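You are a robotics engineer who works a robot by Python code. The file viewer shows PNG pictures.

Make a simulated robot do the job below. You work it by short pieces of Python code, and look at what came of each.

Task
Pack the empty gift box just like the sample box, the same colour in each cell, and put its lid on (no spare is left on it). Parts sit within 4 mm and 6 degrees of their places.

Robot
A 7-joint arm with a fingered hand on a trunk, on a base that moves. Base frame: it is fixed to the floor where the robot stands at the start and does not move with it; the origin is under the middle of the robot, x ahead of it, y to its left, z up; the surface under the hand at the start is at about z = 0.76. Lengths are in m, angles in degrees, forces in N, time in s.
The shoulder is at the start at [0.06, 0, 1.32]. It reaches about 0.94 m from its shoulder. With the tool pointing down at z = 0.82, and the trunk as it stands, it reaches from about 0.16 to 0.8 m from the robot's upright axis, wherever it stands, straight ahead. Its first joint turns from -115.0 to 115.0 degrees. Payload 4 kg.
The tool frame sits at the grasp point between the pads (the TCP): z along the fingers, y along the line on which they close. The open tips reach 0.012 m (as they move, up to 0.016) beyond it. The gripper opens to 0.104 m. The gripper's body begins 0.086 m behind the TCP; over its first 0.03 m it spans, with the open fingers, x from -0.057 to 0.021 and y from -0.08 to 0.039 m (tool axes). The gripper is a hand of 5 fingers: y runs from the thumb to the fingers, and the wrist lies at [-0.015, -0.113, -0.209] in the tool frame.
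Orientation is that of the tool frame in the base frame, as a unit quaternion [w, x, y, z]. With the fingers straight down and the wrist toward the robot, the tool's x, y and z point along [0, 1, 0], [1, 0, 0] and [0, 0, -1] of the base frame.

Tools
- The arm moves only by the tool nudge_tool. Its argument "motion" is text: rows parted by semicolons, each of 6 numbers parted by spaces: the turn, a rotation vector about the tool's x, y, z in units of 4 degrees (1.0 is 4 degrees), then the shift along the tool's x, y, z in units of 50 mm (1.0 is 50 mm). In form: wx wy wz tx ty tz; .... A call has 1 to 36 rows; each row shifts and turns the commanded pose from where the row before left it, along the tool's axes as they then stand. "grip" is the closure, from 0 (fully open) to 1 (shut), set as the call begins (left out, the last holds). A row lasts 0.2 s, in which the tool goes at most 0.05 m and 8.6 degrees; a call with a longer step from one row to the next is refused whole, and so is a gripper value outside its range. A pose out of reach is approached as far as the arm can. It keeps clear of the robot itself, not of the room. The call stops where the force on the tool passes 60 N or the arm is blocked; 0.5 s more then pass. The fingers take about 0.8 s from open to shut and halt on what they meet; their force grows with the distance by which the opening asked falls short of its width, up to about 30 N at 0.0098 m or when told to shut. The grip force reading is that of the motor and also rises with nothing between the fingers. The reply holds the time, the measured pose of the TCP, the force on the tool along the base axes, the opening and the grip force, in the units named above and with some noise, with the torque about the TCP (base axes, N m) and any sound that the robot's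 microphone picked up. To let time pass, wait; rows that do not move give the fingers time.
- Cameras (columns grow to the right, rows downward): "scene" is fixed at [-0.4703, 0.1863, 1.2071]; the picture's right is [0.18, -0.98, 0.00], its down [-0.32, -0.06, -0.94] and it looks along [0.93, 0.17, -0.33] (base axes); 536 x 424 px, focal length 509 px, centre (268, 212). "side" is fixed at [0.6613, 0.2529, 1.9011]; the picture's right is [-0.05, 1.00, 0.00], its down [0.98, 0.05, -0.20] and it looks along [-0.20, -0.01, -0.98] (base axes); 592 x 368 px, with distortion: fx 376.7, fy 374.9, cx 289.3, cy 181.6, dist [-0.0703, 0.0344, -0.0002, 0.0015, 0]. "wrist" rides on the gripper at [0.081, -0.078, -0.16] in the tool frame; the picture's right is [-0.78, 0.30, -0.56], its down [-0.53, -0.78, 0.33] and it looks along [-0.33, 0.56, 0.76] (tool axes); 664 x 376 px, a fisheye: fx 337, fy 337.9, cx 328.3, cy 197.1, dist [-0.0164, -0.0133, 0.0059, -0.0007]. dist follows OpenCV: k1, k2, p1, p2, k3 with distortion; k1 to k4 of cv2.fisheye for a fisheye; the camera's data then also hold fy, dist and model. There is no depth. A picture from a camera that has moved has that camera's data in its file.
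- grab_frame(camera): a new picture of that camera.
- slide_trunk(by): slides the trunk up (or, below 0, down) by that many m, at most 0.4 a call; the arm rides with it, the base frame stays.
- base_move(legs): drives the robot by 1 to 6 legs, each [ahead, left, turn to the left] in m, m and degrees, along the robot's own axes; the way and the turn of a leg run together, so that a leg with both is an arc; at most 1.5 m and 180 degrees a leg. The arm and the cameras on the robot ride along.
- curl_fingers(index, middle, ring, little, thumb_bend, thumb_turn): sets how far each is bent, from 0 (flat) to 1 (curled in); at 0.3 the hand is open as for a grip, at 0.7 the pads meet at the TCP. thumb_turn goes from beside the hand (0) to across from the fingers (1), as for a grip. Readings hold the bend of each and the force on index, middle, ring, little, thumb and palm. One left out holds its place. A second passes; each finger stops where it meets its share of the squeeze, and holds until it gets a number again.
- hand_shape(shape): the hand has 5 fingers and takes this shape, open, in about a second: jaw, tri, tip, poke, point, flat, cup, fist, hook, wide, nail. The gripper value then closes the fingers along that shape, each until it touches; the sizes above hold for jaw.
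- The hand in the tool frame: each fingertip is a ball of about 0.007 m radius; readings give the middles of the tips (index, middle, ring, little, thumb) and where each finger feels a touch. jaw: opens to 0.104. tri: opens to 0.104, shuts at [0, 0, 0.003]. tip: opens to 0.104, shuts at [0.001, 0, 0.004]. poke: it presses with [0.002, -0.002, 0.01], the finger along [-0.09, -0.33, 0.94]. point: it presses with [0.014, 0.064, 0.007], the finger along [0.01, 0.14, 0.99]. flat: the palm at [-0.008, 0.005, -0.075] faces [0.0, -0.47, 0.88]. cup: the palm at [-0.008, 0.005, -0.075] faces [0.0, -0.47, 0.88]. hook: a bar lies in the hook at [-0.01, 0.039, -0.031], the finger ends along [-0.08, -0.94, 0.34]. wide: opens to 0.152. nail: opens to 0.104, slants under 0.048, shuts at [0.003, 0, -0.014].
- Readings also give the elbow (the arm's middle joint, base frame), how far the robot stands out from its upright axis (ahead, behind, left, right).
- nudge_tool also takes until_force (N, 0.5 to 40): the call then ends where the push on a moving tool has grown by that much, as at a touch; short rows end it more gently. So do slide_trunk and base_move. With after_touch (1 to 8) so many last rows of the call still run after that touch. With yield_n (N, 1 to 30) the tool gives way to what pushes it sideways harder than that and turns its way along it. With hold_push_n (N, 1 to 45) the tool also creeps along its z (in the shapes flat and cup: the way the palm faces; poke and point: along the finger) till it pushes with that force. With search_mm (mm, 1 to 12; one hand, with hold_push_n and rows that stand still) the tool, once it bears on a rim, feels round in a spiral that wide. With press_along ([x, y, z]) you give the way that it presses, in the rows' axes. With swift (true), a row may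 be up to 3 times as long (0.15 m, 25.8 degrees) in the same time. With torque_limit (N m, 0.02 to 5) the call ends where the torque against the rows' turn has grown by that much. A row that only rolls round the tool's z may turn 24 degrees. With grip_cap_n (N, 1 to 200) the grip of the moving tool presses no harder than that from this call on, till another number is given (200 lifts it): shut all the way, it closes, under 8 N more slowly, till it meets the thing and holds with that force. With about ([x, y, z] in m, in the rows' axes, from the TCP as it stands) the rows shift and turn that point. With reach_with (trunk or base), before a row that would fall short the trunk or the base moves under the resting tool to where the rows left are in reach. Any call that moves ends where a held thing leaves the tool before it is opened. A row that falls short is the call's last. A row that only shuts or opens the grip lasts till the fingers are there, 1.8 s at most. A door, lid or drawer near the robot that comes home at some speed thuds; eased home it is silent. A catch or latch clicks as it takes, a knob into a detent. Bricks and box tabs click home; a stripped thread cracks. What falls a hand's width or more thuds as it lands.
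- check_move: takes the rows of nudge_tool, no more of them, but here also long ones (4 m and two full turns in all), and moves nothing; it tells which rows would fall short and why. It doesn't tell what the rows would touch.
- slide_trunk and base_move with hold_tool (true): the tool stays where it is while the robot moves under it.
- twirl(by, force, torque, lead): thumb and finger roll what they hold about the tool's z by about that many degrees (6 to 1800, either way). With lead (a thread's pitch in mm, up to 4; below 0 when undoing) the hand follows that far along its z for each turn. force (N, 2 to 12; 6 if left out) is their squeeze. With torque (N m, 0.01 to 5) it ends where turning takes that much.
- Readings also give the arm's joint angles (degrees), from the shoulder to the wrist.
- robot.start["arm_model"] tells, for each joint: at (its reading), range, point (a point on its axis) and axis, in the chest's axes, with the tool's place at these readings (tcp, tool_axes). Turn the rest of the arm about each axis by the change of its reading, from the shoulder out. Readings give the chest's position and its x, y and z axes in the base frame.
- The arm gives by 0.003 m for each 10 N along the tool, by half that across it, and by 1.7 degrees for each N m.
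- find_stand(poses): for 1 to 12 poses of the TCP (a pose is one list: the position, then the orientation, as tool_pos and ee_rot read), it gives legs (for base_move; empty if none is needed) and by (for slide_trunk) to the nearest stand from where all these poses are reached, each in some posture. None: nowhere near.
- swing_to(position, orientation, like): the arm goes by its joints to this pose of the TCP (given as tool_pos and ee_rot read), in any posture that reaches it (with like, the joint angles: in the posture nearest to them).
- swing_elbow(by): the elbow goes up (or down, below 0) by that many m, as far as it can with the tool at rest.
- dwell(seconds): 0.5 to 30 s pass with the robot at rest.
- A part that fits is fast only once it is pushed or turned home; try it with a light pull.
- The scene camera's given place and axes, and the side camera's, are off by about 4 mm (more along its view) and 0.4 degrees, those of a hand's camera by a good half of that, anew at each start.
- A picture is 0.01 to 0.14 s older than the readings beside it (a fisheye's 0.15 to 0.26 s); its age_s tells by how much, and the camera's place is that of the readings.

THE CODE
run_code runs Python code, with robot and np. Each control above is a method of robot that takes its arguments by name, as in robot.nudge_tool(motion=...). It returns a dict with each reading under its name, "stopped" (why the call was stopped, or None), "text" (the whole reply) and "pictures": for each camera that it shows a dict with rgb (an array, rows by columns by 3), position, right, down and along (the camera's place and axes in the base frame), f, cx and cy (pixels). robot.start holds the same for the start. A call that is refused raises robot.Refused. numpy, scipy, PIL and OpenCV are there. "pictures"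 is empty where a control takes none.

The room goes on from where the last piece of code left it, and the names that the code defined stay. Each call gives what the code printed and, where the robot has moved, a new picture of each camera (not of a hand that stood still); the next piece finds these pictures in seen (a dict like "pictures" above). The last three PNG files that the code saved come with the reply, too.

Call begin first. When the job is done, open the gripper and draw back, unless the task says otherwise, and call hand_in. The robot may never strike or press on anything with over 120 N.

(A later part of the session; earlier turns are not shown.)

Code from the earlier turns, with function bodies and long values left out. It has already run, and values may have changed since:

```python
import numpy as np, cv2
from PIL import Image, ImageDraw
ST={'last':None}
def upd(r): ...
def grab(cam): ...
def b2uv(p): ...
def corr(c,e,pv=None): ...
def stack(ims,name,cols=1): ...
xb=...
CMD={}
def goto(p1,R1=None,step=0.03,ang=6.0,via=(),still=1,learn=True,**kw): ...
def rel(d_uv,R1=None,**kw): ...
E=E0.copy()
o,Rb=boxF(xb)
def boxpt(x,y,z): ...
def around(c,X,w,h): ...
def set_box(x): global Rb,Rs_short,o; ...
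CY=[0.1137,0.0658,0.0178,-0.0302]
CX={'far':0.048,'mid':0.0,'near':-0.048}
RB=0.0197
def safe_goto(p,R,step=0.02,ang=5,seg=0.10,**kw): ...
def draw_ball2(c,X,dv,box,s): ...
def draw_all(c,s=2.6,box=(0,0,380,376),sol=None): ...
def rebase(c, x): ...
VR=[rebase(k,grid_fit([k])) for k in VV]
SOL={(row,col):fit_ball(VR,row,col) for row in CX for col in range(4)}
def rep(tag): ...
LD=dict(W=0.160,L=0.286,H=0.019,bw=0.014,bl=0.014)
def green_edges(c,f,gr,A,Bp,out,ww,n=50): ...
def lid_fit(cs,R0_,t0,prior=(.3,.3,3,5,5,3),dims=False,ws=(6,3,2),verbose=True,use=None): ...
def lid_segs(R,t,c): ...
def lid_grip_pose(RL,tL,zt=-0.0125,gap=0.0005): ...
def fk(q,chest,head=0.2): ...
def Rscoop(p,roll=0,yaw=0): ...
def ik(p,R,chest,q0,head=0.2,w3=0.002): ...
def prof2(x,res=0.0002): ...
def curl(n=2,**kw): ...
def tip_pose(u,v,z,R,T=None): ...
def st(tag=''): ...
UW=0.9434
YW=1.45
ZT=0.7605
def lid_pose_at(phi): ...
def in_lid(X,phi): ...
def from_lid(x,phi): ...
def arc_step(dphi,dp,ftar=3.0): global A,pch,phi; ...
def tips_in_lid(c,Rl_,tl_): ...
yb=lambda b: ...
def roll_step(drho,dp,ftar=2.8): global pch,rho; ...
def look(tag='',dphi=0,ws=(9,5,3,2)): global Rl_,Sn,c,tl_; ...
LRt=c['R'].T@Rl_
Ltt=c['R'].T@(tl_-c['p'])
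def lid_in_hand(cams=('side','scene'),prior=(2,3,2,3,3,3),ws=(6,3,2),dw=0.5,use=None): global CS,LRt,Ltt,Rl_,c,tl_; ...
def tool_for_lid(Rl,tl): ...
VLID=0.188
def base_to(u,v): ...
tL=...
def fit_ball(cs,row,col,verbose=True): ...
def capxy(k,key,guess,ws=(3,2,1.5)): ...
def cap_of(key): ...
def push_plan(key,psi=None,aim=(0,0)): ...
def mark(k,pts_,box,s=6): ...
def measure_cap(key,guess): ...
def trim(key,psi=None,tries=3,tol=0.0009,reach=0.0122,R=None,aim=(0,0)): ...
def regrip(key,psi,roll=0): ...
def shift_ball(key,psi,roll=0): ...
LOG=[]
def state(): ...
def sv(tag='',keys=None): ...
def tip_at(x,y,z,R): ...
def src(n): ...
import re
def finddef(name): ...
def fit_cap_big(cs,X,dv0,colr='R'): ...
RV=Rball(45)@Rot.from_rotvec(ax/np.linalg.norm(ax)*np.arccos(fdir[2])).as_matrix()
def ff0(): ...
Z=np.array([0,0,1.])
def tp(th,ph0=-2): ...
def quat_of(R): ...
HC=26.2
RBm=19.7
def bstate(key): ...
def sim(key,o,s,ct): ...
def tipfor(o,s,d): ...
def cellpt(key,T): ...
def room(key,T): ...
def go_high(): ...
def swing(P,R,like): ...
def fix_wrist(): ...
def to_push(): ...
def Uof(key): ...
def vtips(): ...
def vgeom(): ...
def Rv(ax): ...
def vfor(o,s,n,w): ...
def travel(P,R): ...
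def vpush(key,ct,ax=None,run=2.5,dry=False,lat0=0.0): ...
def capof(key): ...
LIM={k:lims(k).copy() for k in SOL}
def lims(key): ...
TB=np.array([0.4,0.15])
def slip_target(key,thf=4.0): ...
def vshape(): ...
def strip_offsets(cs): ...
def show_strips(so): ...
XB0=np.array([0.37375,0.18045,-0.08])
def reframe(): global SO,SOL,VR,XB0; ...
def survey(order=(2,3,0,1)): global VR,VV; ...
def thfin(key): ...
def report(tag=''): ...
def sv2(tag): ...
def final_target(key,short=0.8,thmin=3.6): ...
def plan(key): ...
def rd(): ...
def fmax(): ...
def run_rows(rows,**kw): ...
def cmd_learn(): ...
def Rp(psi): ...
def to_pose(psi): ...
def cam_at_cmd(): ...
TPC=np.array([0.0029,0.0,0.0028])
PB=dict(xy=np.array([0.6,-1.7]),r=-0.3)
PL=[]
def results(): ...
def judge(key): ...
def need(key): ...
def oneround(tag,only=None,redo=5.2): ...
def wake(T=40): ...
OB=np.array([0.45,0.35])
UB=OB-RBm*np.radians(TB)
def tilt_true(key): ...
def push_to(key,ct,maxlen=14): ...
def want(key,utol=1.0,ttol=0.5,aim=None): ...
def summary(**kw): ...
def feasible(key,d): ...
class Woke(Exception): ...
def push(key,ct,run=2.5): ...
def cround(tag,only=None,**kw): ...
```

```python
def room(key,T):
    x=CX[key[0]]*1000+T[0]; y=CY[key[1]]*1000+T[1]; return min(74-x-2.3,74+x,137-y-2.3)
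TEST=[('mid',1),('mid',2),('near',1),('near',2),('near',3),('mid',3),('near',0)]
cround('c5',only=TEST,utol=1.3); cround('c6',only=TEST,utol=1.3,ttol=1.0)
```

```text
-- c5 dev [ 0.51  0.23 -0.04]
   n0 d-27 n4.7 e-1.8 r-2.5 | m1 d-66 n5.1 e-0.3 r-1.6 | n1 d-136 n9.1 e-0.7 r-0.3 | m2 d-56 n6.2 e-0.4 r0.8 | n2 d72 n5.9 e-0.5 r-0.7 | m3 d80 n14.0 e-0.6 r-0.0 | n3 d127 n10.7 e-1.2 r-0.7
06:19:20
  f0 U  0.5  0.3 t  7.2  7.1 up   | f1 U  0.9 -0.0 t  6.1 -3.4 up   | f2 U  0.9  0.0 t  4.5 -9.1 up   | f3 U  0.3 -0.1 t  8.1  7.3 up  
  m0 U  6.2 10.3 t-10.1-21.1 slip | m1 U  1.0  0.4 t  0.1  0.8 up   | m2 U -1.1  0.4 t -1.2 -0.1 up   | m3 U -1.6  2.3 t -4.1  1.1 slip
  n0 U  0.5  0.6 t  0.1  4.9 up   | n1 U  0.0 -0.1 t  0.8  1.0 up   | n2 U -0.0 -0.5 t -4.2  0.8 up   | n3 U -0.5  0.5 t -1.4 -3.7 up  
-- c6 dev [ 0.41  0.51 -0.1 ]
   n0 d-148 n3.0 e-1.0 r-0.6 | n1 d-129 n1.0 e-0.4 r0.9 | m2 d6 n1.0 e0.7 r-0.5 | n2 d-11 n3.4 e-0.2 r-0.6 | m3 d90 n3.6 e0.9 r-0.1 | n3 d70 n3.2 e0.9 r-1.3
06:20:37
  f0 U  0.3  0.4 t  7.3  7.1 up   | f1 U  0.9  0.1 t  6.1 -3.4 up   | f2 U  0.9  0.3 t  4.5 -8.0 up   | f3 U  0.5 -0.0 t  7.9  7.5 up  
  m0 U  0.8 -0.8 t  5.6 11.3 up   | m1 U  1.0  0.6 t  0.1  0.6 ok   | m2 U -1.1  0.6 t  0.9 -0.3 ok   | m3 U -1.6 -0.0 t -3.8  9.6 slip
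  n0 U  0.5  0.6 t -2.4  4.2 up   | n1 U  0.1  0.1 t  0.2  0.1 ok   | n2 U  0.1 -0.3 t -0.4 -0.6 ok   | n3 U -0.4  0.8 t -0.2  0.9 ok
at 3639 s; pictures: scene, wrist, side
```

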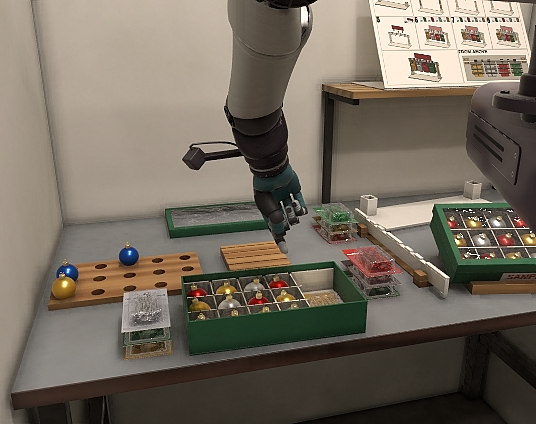

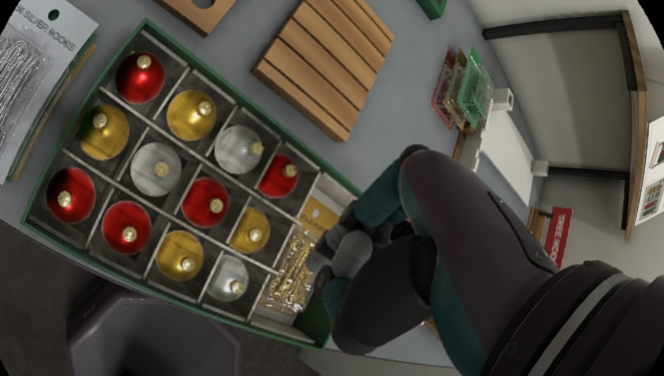

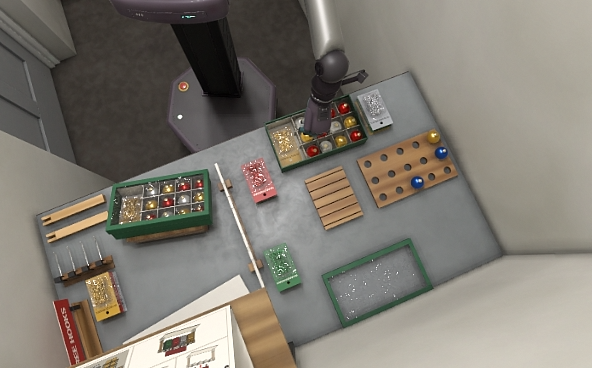

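```python
for n in ['Rscoop','lid_segs','lid_fit','lid_pose_at','in_lid','from_lid','tip_pose','st','tips_in_lid','fixed','draw_model','ortho','orthoF']: print(finddef(n))
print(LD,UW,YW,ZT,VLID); print(b2uv(tL),LRt,Ltt)
```

```text
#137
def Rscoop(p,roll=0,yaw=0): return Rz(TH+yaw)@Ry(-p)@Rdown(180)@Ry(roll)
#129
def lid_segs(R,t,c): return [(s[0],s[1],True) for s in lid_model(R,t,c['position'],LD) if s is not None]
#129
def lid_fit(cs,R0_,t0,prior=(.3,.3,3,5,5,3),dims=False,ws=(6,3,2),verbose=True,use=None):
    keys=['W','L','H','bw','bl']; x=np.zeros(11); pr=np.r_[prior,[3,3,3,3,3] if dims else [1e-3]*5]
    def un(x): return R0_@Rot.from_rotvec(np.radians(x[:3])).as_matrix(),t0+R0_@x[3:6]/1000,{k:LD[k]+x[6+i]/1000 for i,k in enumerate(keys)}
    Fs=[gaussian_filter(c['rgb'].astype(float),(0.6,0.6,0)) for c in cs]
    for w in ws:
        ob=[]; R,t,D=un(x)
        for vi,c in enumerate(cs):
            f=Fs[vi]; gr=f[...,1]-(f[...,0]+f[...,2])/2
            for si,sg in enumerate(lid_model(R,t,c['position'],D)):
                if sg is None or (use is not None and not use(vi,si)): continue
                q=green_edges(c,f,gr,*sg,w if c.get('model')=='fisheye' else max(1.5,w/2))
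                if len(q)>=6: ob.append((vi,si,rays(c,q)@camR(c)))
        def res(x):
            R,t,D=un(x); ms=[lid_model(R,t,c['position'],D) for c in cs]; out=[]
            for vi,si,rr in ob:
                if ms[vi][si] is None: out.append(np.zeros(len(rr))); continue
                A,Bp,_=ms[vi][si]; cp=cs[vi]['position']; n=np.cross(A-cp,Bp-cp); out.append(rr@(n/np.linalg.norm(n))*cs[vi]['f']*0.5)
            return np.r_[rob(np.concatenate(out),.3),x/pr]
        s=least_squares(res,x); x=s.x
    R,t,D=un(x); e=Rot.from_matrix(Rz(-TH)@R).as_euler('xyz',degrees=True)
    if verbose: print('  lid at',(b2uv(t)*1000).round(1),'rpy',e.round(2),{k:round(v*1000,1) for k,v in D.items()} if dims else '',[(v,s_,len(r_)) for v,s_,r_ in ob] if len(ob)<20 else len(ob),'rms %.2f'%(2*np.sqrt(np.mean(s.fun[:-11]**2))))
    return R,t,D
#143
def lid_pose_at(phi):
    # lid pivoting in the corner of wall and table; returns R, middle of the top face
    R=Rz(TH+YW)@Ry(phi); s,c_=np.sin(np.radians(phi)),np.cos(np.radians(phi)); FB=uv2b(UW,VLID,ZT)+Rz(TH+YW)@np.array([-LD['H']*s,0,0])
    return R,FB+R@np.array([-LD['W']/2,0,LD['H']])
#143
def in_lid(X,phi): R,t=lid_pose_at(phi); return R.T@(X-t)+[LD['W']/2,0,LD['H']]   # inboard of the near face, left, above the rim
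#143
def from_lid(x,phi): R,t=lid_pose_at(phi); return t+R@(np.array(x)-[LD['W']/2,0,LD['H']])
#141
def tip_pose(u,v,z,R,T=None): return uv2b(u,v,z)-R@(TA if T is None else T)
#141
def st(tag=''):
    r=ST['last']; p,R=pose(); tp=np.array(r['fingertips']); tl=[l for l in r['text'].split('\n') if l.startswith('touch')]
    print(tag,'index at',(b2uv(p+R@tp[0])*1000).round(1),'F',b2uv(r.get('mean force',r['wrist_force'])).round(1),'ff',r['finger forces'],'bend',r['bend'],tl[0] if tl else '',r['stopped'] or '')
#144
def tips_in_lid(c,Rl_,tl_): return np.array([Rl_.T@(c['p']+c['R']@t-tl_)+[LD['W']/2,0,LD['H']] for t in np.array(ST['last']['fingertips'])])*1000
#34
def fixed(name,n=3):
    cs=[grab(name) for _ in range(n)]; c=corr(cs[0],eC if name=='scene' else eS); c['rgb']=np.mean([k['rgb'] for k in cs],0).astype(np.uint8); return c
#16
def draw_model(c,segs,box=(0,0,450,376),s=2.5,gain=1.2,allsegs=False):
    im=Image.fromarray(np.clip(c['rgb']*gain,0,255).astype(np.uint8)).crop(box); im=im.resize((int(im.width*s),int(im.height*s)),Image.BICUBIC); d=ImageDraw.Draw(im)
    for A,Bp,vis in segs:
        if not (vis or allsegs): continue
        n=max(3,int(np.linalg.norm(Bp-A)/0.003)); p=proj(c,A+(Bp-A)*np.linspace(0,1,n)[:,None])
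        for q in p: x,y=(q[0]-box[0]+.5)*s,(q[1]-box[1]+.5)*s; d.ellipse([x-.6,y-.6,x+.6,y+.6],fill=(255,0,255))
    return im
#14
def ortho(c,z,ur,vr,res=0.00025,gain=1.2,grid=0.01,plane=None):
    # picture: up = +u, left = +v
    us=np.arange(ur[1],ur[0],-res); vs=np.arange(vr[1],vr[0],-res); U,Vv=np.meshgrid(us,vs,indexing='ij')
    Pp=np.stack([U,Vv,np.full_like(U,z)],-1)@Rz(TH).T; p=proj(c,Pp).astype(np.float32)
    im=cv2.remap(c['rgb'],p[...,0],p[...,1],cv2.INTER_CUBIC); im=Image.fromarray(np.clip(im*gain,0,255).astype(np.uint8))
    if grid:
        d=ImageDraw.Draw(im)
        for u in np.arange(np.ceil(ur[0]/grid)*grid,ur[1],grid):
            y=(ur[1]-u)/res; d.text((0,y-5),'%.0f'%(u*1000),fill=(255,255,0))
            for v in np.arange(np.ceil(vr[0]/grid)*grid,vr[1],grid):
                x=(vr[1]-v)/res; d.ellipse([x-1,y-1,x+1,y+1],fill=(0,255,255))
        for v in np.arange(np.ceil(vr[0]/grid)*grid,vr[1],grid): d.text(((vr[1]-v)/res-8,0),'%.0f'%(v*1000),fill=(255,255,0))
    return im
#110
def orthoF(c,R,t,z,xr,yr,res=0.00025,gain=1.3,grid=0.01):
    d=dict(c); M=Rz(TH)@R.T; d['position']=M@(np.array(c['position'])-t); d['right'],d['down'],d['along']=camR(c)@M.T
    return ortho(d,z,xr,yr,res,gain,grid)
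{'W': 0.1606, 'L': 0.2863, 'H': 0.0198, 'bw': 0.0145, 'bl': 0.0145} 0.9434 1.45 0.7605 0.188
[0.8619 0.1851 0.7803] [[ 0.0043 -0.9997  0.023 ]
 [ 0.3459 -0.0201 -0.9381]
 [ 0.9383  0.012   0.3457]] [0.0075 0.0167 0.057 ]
at 3639 s; pictures: none, as the robot has not moved
```

```python
def drag(key,frac=0.9):
    X,dv=SOL[key]; t=tilt_true(key); lean=np.linalg.norm(t); d=Rb@np.r_[-t/lean,0]; ph0=max(0,29.5-lean); cor=Rb@np.r_[PB['xy'],0]/1000
    def tp(th): ph=np.radians(ph0)+0.738*th; return X+cor+d*RB*th+(RB+0.007)*(np.sin(ph)*d+np.cos(ph)*Z)-RV@TPC
    if CMD['p'][2]<0.83: rel([0,0,0.834-CMD['p'][2]],step=0.012,still=0)
    safe_goto(tp(0)+[0,0,0.03],RV); goto(tp(0)+[0,0,0.006],RV,step=0.008); dz=0.002
    for i in range(9):
        goto(tp(0)+[0,0,dz],RV,step=0.001,still=1,learn=False)
        if ff0()>=0.4: break
        dz-=0.0005
    print('  drag',key,'dz',round(dz*1000,1),ff0(),end=' ')
    if ff0()>=0.4:
        dz-=0.0003; ths=np.radians(np.linspace(0,lean*frac,5))[1:]
        goto(tp(ths[-1])+[0,0,dz],RV,via=[(tp(x)+[0,0,dz],RV) for x in ths[:-1]],step=0.0015,still=1,learn=False); print(ff0())
        SOL[key]=(X+d*RB*ths[-1],Z.copy())
    goto(CMD['p']+d*0.002+[0,0,0.006],RV,step=0.003,learn=False,still=0); rel([0,0,0.02],step=0.01,still=0)
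to_push()
for k in [('mid',0),('far',0),('far',3)]: drag(k)
for k in [('far',1),('far',2),('mid',3),('near',0)]:
    w,ct=want(k,utol=1.3); push_to(k,ct)
survey(); results(); summary(utol=1.3); print(ST['dev'])
```

```text
drag ('mid', 0) dz 1.5 1.9 3.3
  drag ('far', 0) dz 0.0 2.0 4.1
  drag ('far', 3) dz 1.0 1.0 2.9
   f1 d133 n5.3 e0.9 r-0.3 | f2 d119 n7.3 e0.9 r-0.1 | m3 d180 n1.7 e-1.7 r-1.7 | n0 d-37 n3.5 e0.4 r0.6
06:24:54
  f0 U  0.1  0.2 t  1.1 -1.0 up   | f1 U  0.6  0.2 t  1.6  2.8 up   | f2 U  0.4  1.0 t  0.0  0.0 ok   | f3 U  0.2  0.2 t -0.2 -1.6 up  
  m0 U  1.4 -0.9 t  8.6  7.1 slip | m1 U  1.1  0.7 t -0.0  0.6 up   | m2 U -1.1  0.7 t  0.8 -0.3 up   | m3 U -1.7  0.2 t -3.8  9.5 slip
  n0 U  0.6  0.6 t  1.8  1.7 up   | n1 U  0.1  0.2 t  0.2  0.1 ok   | n2 U  0.2 -0.2 t -0.4 -0.5 up   | n3 U -0.3  1.0 t -0.4  0.9 up  
[ 0.0005  0.0004 -0.2067]
at 3727 s; pictures: scene, wrist, side
```

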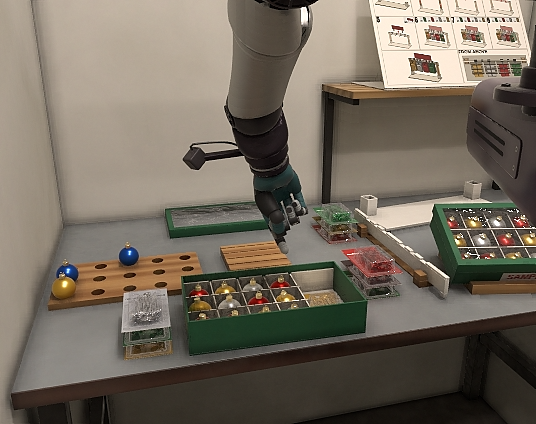

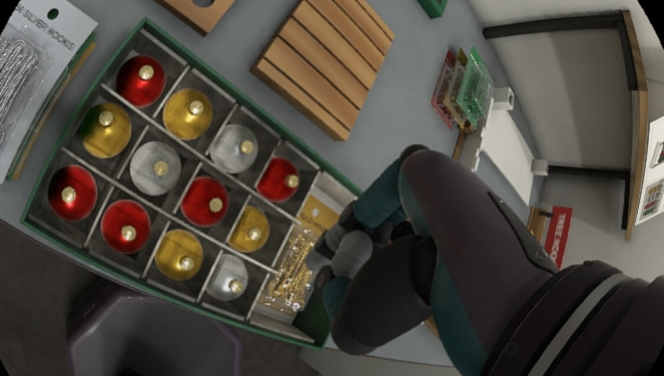

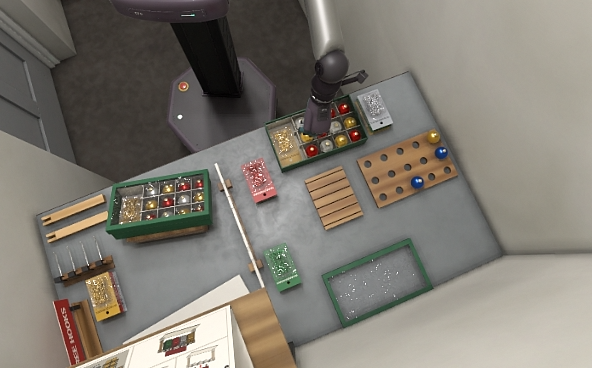

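```python
print(XB0); 
d_=np.array([0.00045,0.0004,-0.12]); Xo=XB0.copy(); XB0=XB0+d_; set_box(XB0); VR=[rebase(k,Xo) for k in VR]
SOL[('mid',0)]=(cellpt(('mid',0),[2,1,0]),Z.copy())
SOL={(row,col):fit_ball(VR,row,col,verbose=(col==0)) for row in CX for col in range(4)}
X,dv=SOL[('mid',0)]; stack([draw_ball2(k,X,dv,around(k,X+[0,0,0.01],110,110),4) for k in VR],'a.png',cols=4)
```

```text
[ 0.375   0.1811 -0.3841]
far 0 R off [0.9 0.2] rms 0.44 tilt [ 1.4 -0.9] = 1.7 n 94
mid 0 G off [4.8 1.9] rms 0.34 tilt [9.2 7.3] = 11.8 n 94
near 0 R off [1.6 1.6] rms 0.40 tilt [2.2 1.9] = 2.9 n 96
at 3727 s; pictures: a.png
```

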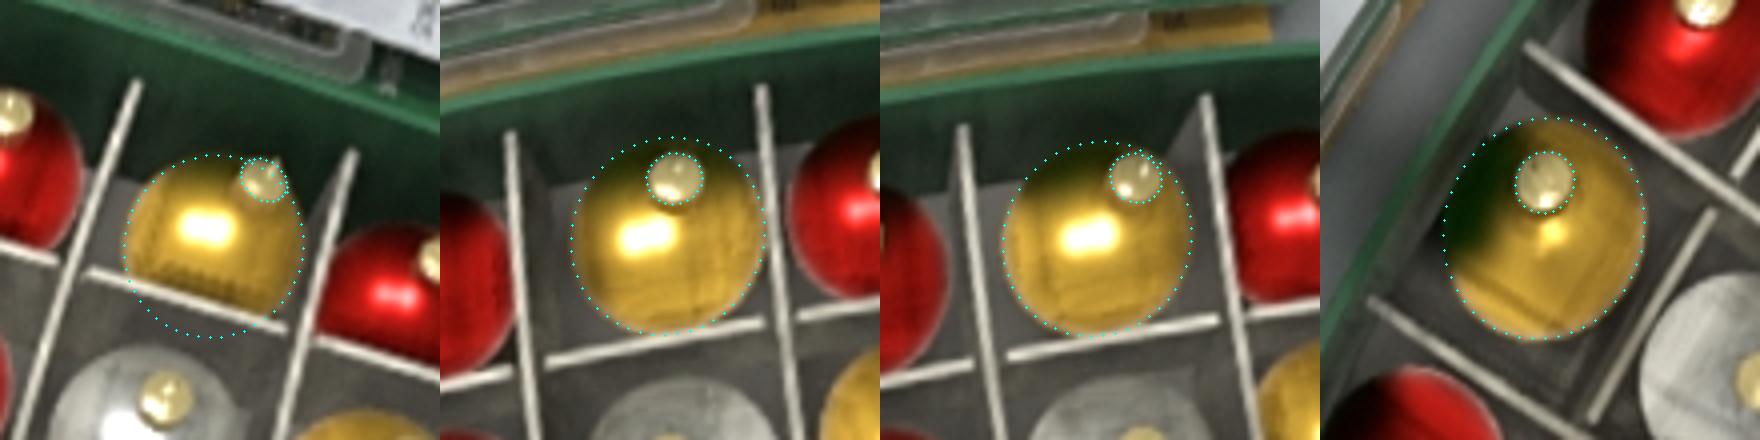

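```python
cround('c7',utol=1.5,ttol=1.0); cround('c8',utol=1.5,ttol=0.7)
```

```text
-- c7 dev [-0.35 -0.01 -0.07]
   f0 d136 n1.2 e-0.8 r-1.5 | m0 d-147 n8.9 e-2.8 r-1.7 | n0 d-136 n2.0 e-2.0 r-1.2 | f1 d-121 n2.6 e-2.1 r-0.3 | f3 d83 n1.3 e2.4 r0.4 | m3 d180 n2.4 e-1.3 r0.8
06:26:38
  f0 U  0.2  0.1 t  0.5 -0.6 ok   | f1 U  0.6  0.2 t  1.5  2.2 up   | f2 U  0.4  1.1 t  0.0  0.1 ok   | f3 U  0.1  0.4 t -0.3  2.9 up  
  m0 U  1.3 -1.3 t  1.9  4.1 up   | m1 U  1.1  0.7 t -0.1  0.7 ok   | m2 U -1.0  0.8 t  0.7 -0.2 ok   | m3 U -1.5  0.3 t -5.4  9.1 slip
  n0 U  0.6  0.4 t  1.8  1.9 up   | n1 U  0.2  0.2 t  0.1  0.1 ok   | n2 U  0.2 -0.2 t -0.4 -0.5 ok   | n3 U -0.2  1.0 t -0.4  0.8 ok  
-- c8 dev [ 0.36  0.01 -0.03]
   m0 d-131 n3.5 e-2.8 r-2.1 | n0 d-133 n2.1 e-2.1 r-1.8 | f1 d-124 n2.1 e-1.6 r0.3 | f3 d-83 n2.3 e-2.0 r-0.5 | m3 d180 n1.6 e-0.8 r0.2 | n3 d-64 n0.7 e-0.7 r-0.5
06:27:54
  f0 U  0.2 -0.1 t  0.5 -0.6 ok   | f1 U  0.6  0.1 t  1.1  1.7 up   | f2 U  0.4  0.9 t -0.0  0.0 ok   | f3 U  0.3  0.1 t -0.7  2.8 up  
  m0 U  1.3 -1.3 t  1.5  3.3 up   | m1 U  1.1  0.6 t  0.1  0.7 ok   | m2 U -1.1  0.6 t  0.8 -0.3 up   | m3 U -1.7  0.1 t -6.1  8.7 slip
  n0 U  0.6  0.4 t  1.8  1.8 up   | n1 U  0.1  0.1 t  0.2  0.2 ok   | n2 U  0.1 -0.3 t -0.3 -0.5 ok   | n3 U -0.3  0.8 t -0.4  1.0 up
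at 3870 s; pictures: scene, wrist, side
```

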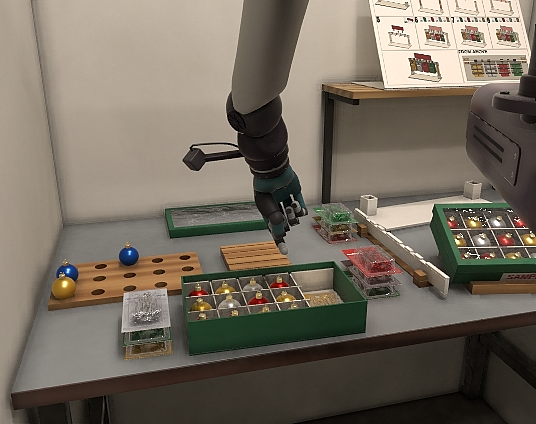

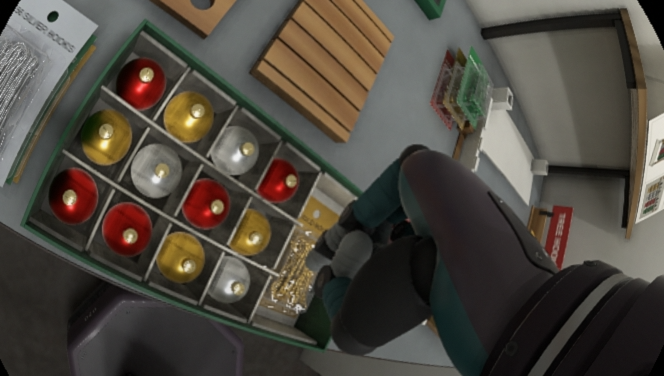

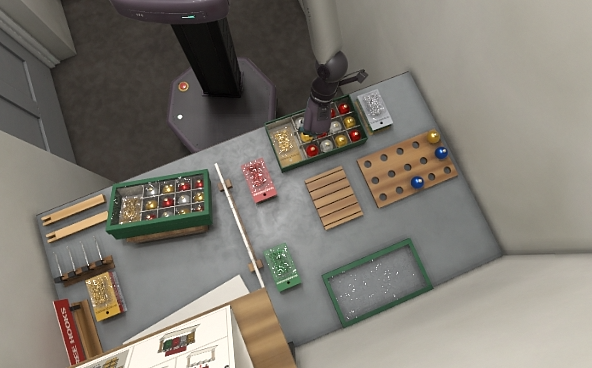

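```python
PB['xy']=np.array([-0.1,-1.3])
def adapt(n0):
    A_=[];b_=[]
    for p in PL[n0:]:
        n=np.linalg.norm(p['ct']-p['c0'])
        if n>7: continue
        e=p['res']
        if p['moved']<0.25: e=-(n+0.45) if n>0.9 else -(0.5*n+0.5)
        A_.append(np.r_[p['d'],-1]); b_.append(-e)
    if not A_: return
    A_=np.array(A_); x=np.linalg.solve(A_.T@A_+np.diag([2.5,2.5,8]),A_.T@np.array(b_)); PB['xy']=PB['xy']+x[:2]; PB['r']+=x[2]; print('  PB',PB['xy'].round(2),round(PB['r'],2))
def cr(tag,**kw): n0=len(PL); cround(tag,**kw); adapt(n0)
cr('c9',utol=1.5,ttol=0.7); cr('c10',utol=1.5,ttol=0.6)
```

```text
-- c9 dev [-0.07  0.33  0.01]
   m0 d-127 n2.9 e1.5 r0.5 | n0 d-134 n2.1 e0.9 r-0.5 | f1 d-123 n1.7 e0.5 r0.2 | m2 d161 n0.7 e-0.0 r0.4 | f3 d-76 n2.3 e-0.2 r-1.4 | m3 d180 n1.7 e-0.0 r0.4 | n3 d-70 n0.9 e-0.0 r-0.3
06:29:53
  f0 U  0.2  0.1 t  0.6 -0.7 up   | f1 U  0.4  0.0 t -0.3 -0.4 ok   | f2 U  0.4  0.9 t -0.1  0.0 ok   | f3 U  0.1  0.1 t  0.6  0.3 ok  
  m0 U  1.1 -1.5 t -1.9 -0.6 up   | m1 U  1.1  0.5 t -0.0  0.7 ok   | m2 U -1.1  0.5 t  0.0  0.0 ok   | m3 U -0.5  0.2 t -9.8  8.9 up  
  n0 U  0.4  0.4 t -0.7 -0.6 up   | n1 U  0.1  0.1 t  0.2  0.1 ok   | n2 U  0.1 -0.4 t -0.4 -0.6 ok   | n3 U -0.3  0.7 t -0.2  0.1 ok  
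  PB [ 0.17 -1.03] 0.25
-- c10 dev [ 0.3  -0.13 -0.06]
   f0 d129 n0.8 e-0.8 r-0.3 | m0 d17 n1.6 e0.2 r-0.3 | n0 d40 n0.8 e0.2 r0.2 | m1 d-87 n0.5 e-0.0 r-1.3 | n2 d60 n0.6 e0.2 r0.1 | m3 d-42 n10.6 e-0.0 r0.9
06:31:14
  f0 U  0.1  0.1 t  0.7 -0.7 up   | f1 U  0.5  0.0 t -0.3 -0.4 ok   | f2 U  0.5  0.9 t -0.1  0.1 ok   | f3 U  0.2  0.1 t  0.5  0.3 ok  
  m0 U  1.2 -1.2 t  0.0  0.1 ok   | m1 U  1.1  0.6 t  0.1  0.0 ok   | m2 U -1.1  0.6 t  0.1  0.1 ok   | m3 U -0.4  0.4 t -1.2 -1.3 up  
  n0 U  0.6  0.4 t  0.1 -0.0 ok   | n1 U  0.0  0.1 t  0.4  0.2 ok   | n2 U  0.1 -0.3 t  0.4  0.1 ok   | n3 U -0.3  0.7 t -0.1  0.1 ok  
  PB [-0.08 -0.97] 0.2
at 4017 s; pictures: scene, wrist, side
```

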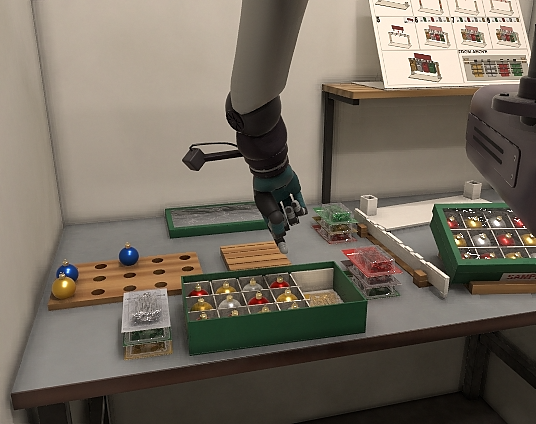

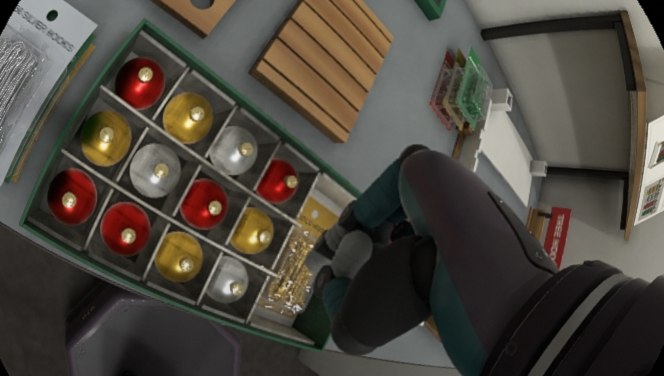

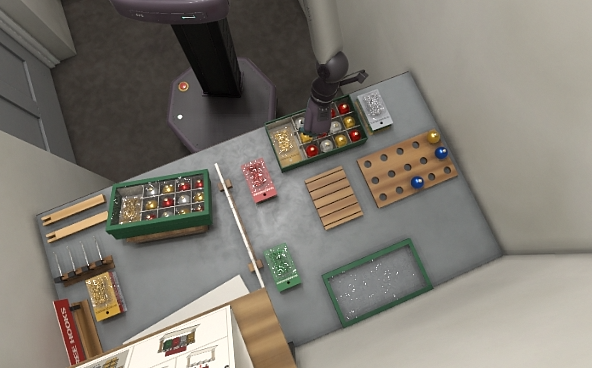

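```python
S0=state(); to_push(); W=lambda z:boxpt(0,-0.1385,z)-RV@TPC
safe_goto(W(0.86),RV); goto(W(0.829),RV,step=0.008); z=0.8265; FR=[]
def fr(tag): c=corr(grab('wrist'),E); FR.append((tag,ST['last']['time'],c))
fr('before')
for i in range(14):
    goto(W(z),RV,step=0.001,still=1,learn=False)
    if ff0()>=0.25: break
    z-=0.0003
t0=ST['last']['time']; print('touch',round(z,4),ff0(),t0); fr('touch')
for i in range(3): upd(robot.dwell(seconds=0.7)); fr('on'); print(ST['last']['time'],ff0())
rel([0,0,0.005],step=0.0025,still=2,learn=False); print('off',ST['last']['time']); fr('off')
for i in range(6): upd(robot.dwell(seconds=0.7)); fr('off')
rel([0,0,0.04],step=0.015); survey(); print((ST['dev']*[1000,1000,1]).round(2)); summary(utol=1.5); S1=state()
for row in CX: print('  '+' | '.join('%s%d do %4.1f %4.1f dt %5.1f %5.1f'%(row[0],c,*(S1[(row,c)]-S0[(row,c)])) for c in range(4)))
stack([Image.fromarray(FR[i][2]['rgb']).crop((130,80,400,330)).resize((648,600)) for i in (1,4,10)],'a.png',3)
```

```text
touch 0.825 0.4 4030.1
4031.6 0.5
4033.2 0.4
4034.1 0.5
off 4035.0
[0.26 0.12 0.12]
  f0 U -5.2  1.8 t 14.5 -9.4 slip | f1 U  0.6 -0.1 t -7.9 -7.6 up   | f2 U  0.8  0.8 t  6.2  1.0 up   | f3 U -0.1  0.0 t-10.2  9.7 up  
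  m0 U  6.0  8.6 t -3.9-16.3 slip | m1 U  1.4  0.8 t  6.7  6.5 up   | m2 U -0.7  0.6 t 11.0  7.6 up   | m3 U -0.4  0.1 t-10.2 -9.9 up  
  n0 U  0.2  0.8 t -9.5  6.7 up   | n1 U  0.2  0.2 t  4.4  8.5 up   | n2 U  0.2 -0.3 t  7.2 10.0 up   | n3 U -1.0  0.1 t -5.9-10.3 up  
  f0 do -0.6 -1.2 dt  14.3  -9.0 | f1 do -2.5 -2.6 dt  -7.7  -7.2 | f2 do  2.5  0.2 dt   6.3   0.9 | f3 do -4.0  3.1 dt -10.9   9.6
  m0 do  3.5  4.2 dt  -4.1 -16.8 | m1 do  2.6  2.5 dt   6.8   6.6 | m2 do  4.2  2.6 dt  11.2   7.7 | m3 do -3.2 -3.2 dt  -9.3  -8.8
  n0 do -3.7  2.7 dt  -9.7   6.8 | n1 do  1.5  2.9 dt   4.1   8.4 | n2 do  2.4  3.4 dt   7.0  10.1 | n3 do -2.7 -4.1 dt  -5.8 -10.5
at 4060 s; pictures: scene, wrist, side, a.png
```

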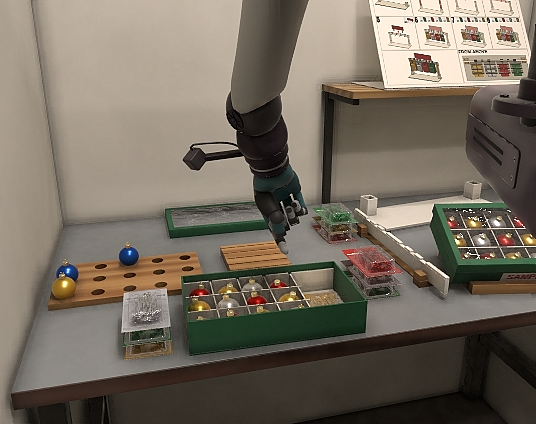

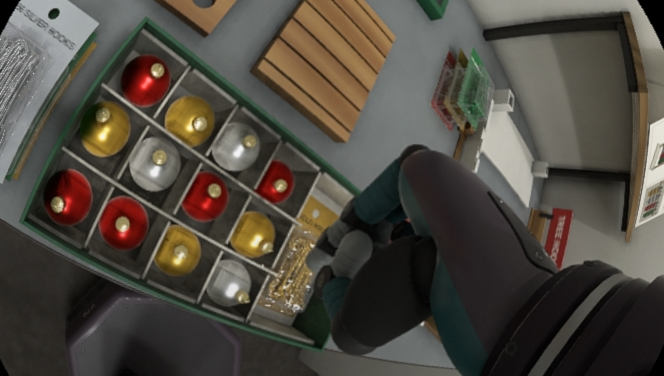

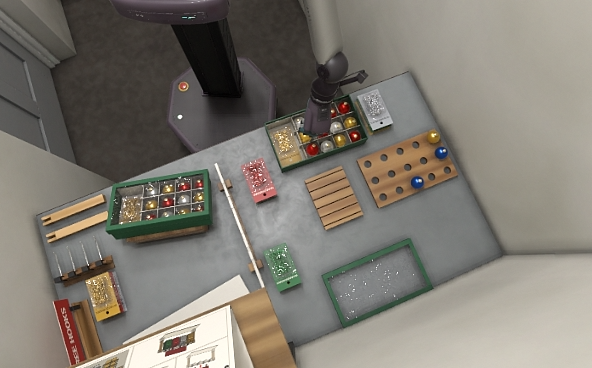

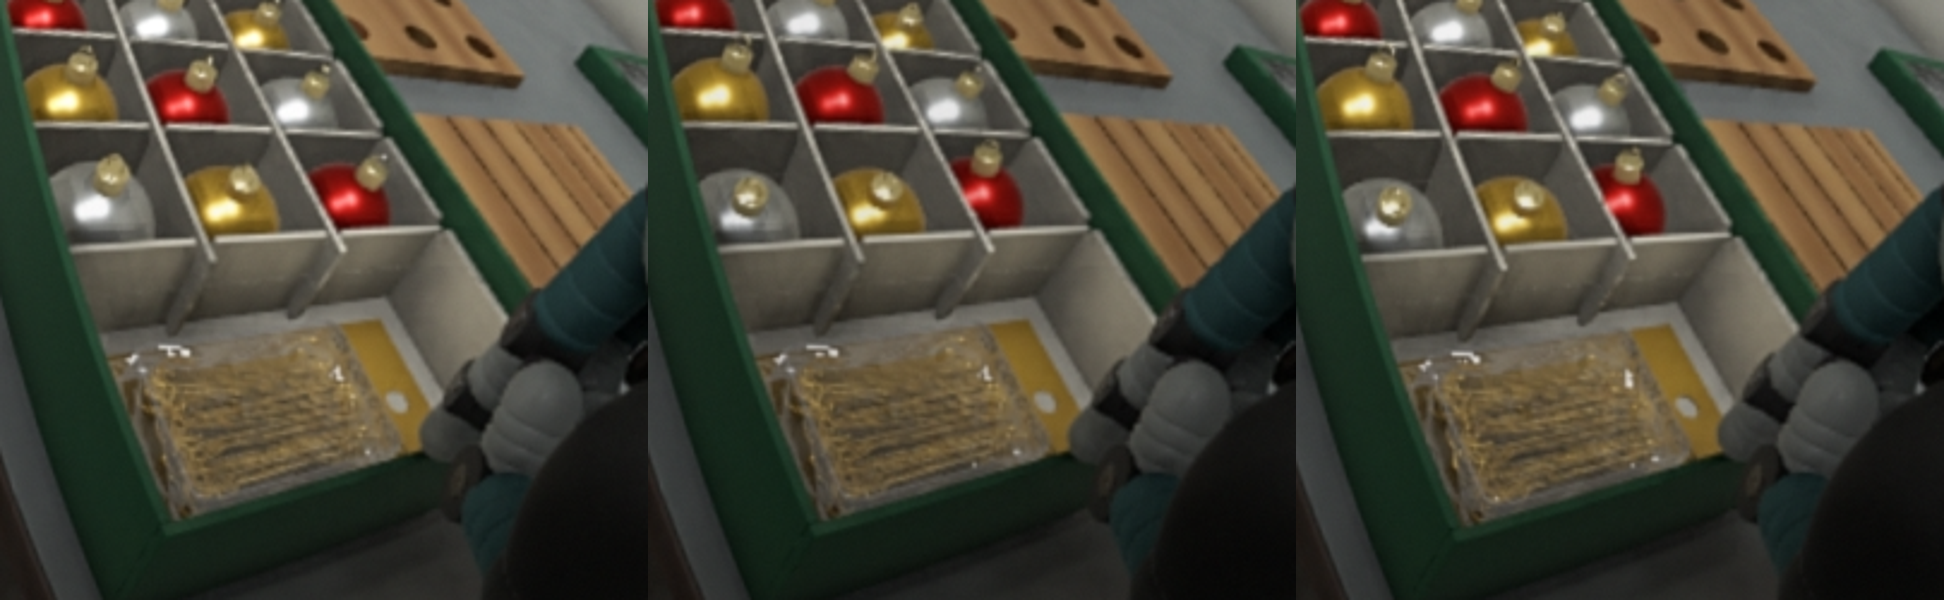

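```python
print([(t,round(tm,1)) for t,tm,_ in FR])
stack([Image.fromarray(FR[i][2]['rgb']).crop((130,30,310,200)).resize((630,595),Image.BICUBIC) for i in range(6)],'a.png',3)
```

```text
[('before', 4026.6), ('touch', 4030.1), ('on', 4031.6), ('on', 4033.2), ('on', 4034.1), ('off', 4035.0), ('off', 4035.7), ('off', 4036.4), ('off', 4037.1), ('off', 4037.8), ('off', 4038.5), ('off', 4039.2)]
at 4060 s; pictures: a.png
```

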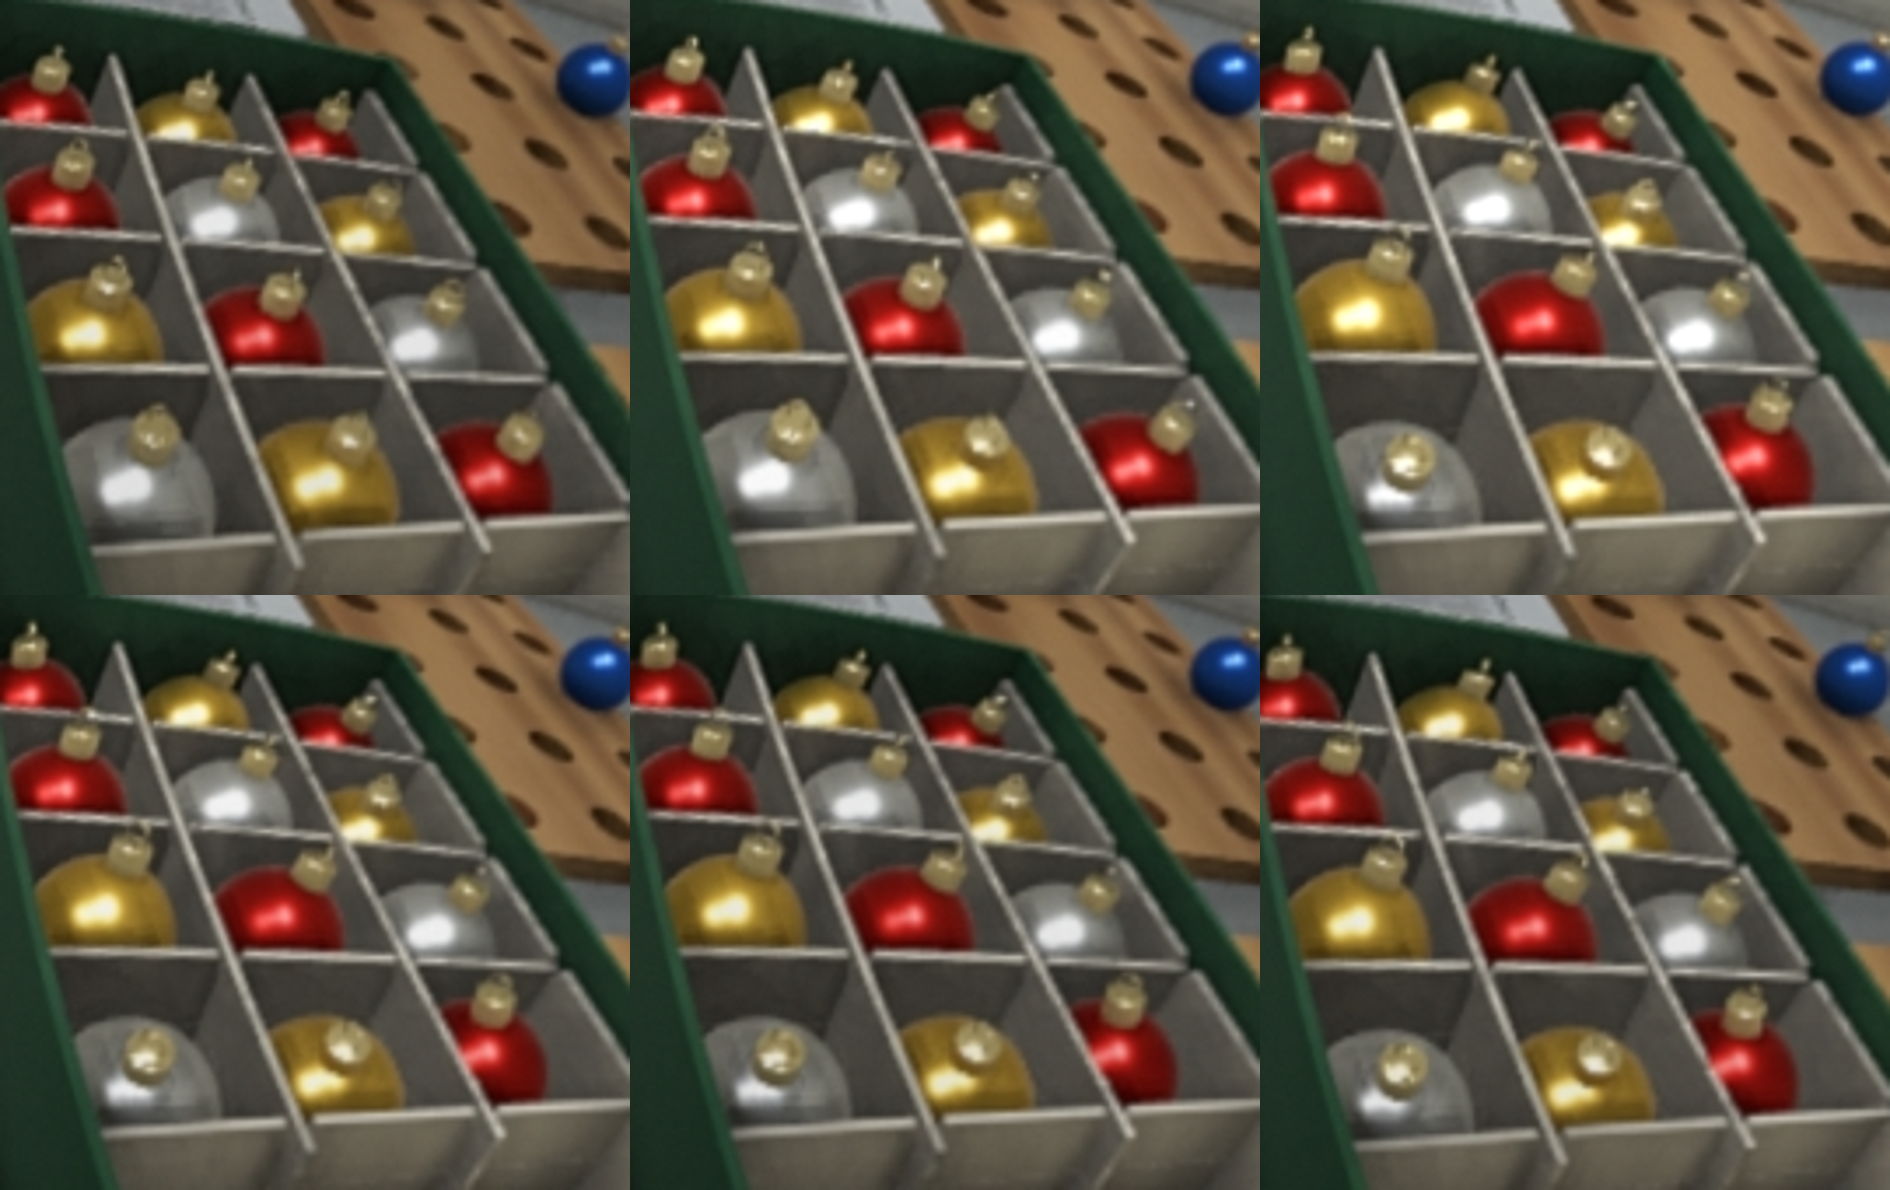

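```python
s_=finddef('fit_ball').split('\n',1)[1]
s_=s_.replace("def fit_ball(cs,row,col,verbose=True):","def fit_ball1(cs,row,col,X,verbose=True):").replace("X=boxpt(CX[row],CY[col],0.7824); colr","colr").replace("for w in (6,3,2):","for w in (6,4,3,2):").replace("    return X,d/np.linalg.norm(d)","    return X,d/np.linalg.norm(d),r1")
exec(s_)
def fit_ball(cs,row,col,verbose=True):
    C0=boxpt(CX[row],CY[col],0.7824); st0=[C0*0.3+0.7*SOL[(row,col)][0]]+[cellpt((row,col),[a,b,0]) for a,b in ((2.8,2.8),(2.8,-2.8),(-2.8,2.8),(-2.8,-2.8))]; best=None
    for i,X0 in enumerate(st0):
        X,dv,r1=fit_ball1(cs,row,col,X0,verbose=False); o=(Rb.T@(X-C0))[:2]*1000; U=o-RBm*np.arcsin((Rb.T@dv)[:2]); sc=r1+(np.abs(o).max()>5.2)+(np.abs(U).max()>3.2)
        if best is None or sc<best[0]: best=(sc,X,dv)
        if sc<0.5: break
    return best[1],best[2]
SOL={(row,col):fit_ball(VR,row,col) for row in CX for col in range(4)}; summary(utol=1.6)
draw_all(VR[2],sol=SOL).save('a.png')
```

```text
f0 U  0.6 -0.1 t  7.5 -7.1 up   | f1 U  0.6 -0.1 t -7.9 -7.5 up   | f2 U  0.8  0.8 t  6.2  1.0 up   | f3 U -0.1  0.0 t-10.2  9.7 up  
  m0 U -1.7  0.8 t  5.6 -6.7 slip | m1 U  1.4  0.8 t  6.7  6.5 up   | m2 U -0.7  0.6 t 11.0  7.6 up   | m3 U -0.4  0.1 t-10.2 -9.9 up  
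  n0 U  0.2  0.8 t -9.5  6.7 up   | n1 U  0.2  0.2 t  4.4  8.5 up   | n2 U  0.2 -0.3 t  7.2 10.0 up   | n3 U -1.0  0.2 t -5.9-10.3 up
at 4060 s; pictures: a.png
```

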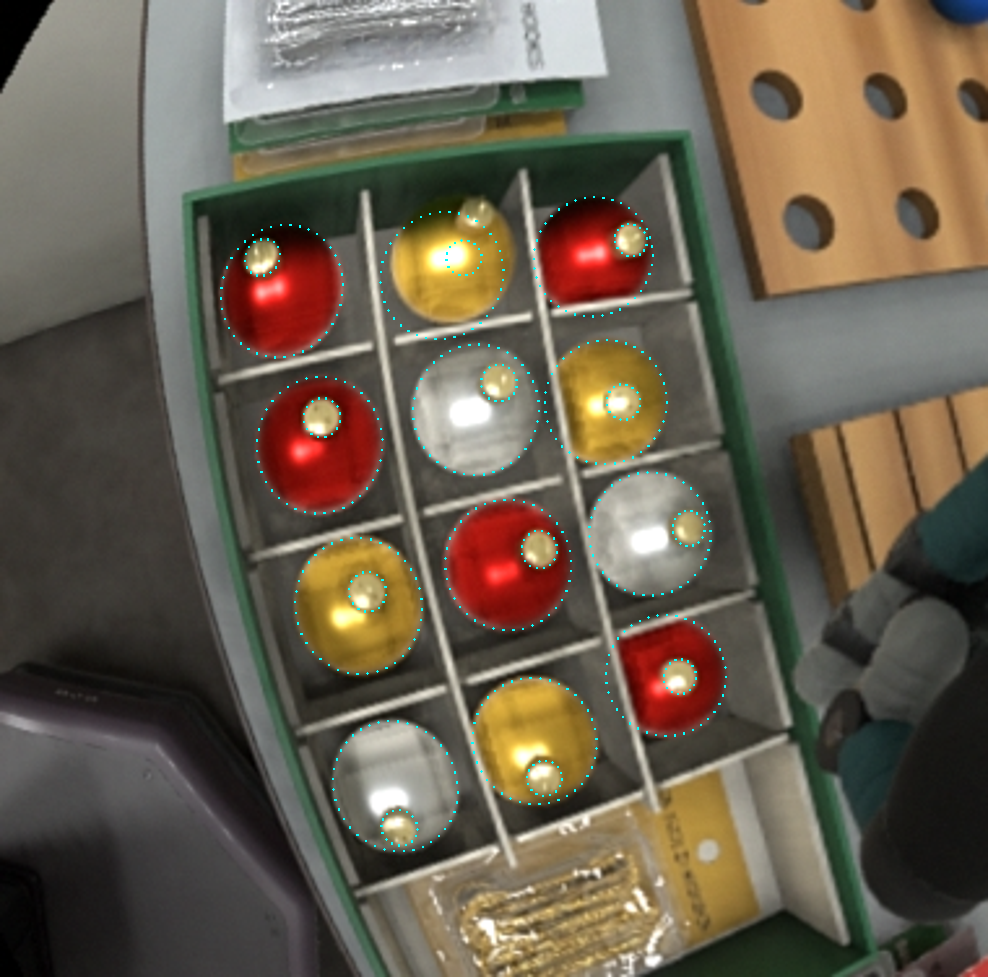

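```python
s_=finddef('fit_ball1') if 'def fit_ball1' in finddef('fit_ball1') else None
s_=re.search(r'def fit_ball\(cs,row,col,verbose=True\):.*?return X,d/np.linalg.norm\(d\)',''.join(src(n) for n in range(100,127)),re.S).group(0)
s_=s_.replace("def fit_ball(cs,row,col,verbose=True):","def fit_ball1(cs,row,col,X,Up,verbose=True):").replace("X=boxpt(CX[row],CY[col],0.7824); colr","colr").replace("for w in (6,3,2):","for w in (6,4,3,2):").replace("    return X,d/np.linalg.norm(d)","    return X,d/np.linalg.norm(d),r1")
assert "M[np.hypot(GX,GY)>0.009]=-999" in s_
s_=s_.replace("M[np.hypot(GX,GY)>0.009]=-999","gq=(X-cellpt((row,col),[Up[0],Up[1],0]))*1.33; M[np.hypot(GX-np.clip(gq[0],-.01,.01),GY-np.clip(gq[1],-.01,.01))>0.0042]=-999")
exec(s_)
def fit_ball(cs,row,col,verbose=True):
    Up=Uof((row,col)); C0=boxpt(CX[row],CY[col],0.7824); st0=[C0*0.3+0.7*SOL[(row,col)][0]]+[cellpt((row,col),[a,b,0]) for a,b in ((2.8,2.8),(2.8,-2.8),(-2.8,2.8),(-2.8,-2.8))]; best=None
    for i,X0 in enumerate(st0):
        X,dv,r1=fit_ball1(cs,row,col,X0,Up,verbose=False); o=(Rb.T@(X-C0))[:2]*1000; U=o-RBm*np.arcsin((Rb.T@dv)[:2]); sc=r1+(np.abs(o).max()>5.2)+0.3*max(0,np.abs(U-Up).max()-1.0)
        if best is None or sc<best[0]: best=(sc,X,dv)
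        if sc<0.5: break
    return best[1],best[2]
SOL[('mid',0)]=(cellpt(('mid',0),[1.5,-0.9,0]),Z.copy())
SOL={(row,col):fit_ball(VR,row,col) for row in CX for col in range(4)}; summary(utol=1.6)
draw_all(VR[2],sol=SOL).save('a.png')
```

```text
Traceback (most recent call last):
  File "code215", line 2, in <module>
    s_=re.search(r'def fit_ball\(cs,row,col,verbose=True\):.*?return X,d/np.linalg.norm\(d\)',''.join(src(n) for n in range(100,127)),re.S).group(0)
       ^^^^^^^^^^^^^^^^^^^^^^^^^^^^^^^^^^^^^^^^^^^^^^^^^^^^^^^^^^^^^^^^^^^^^^^^^^^^^^^^^^^^^^^^^^^^^^^^^^^^^^^^^^^^^^^^^^^^^^^^^^^^^^^^^^^^^^^^^^
AttributeError: 'NoneType' object has no attribute 'group'
at 4060 s; pictures: none, as the robot has not moved
```

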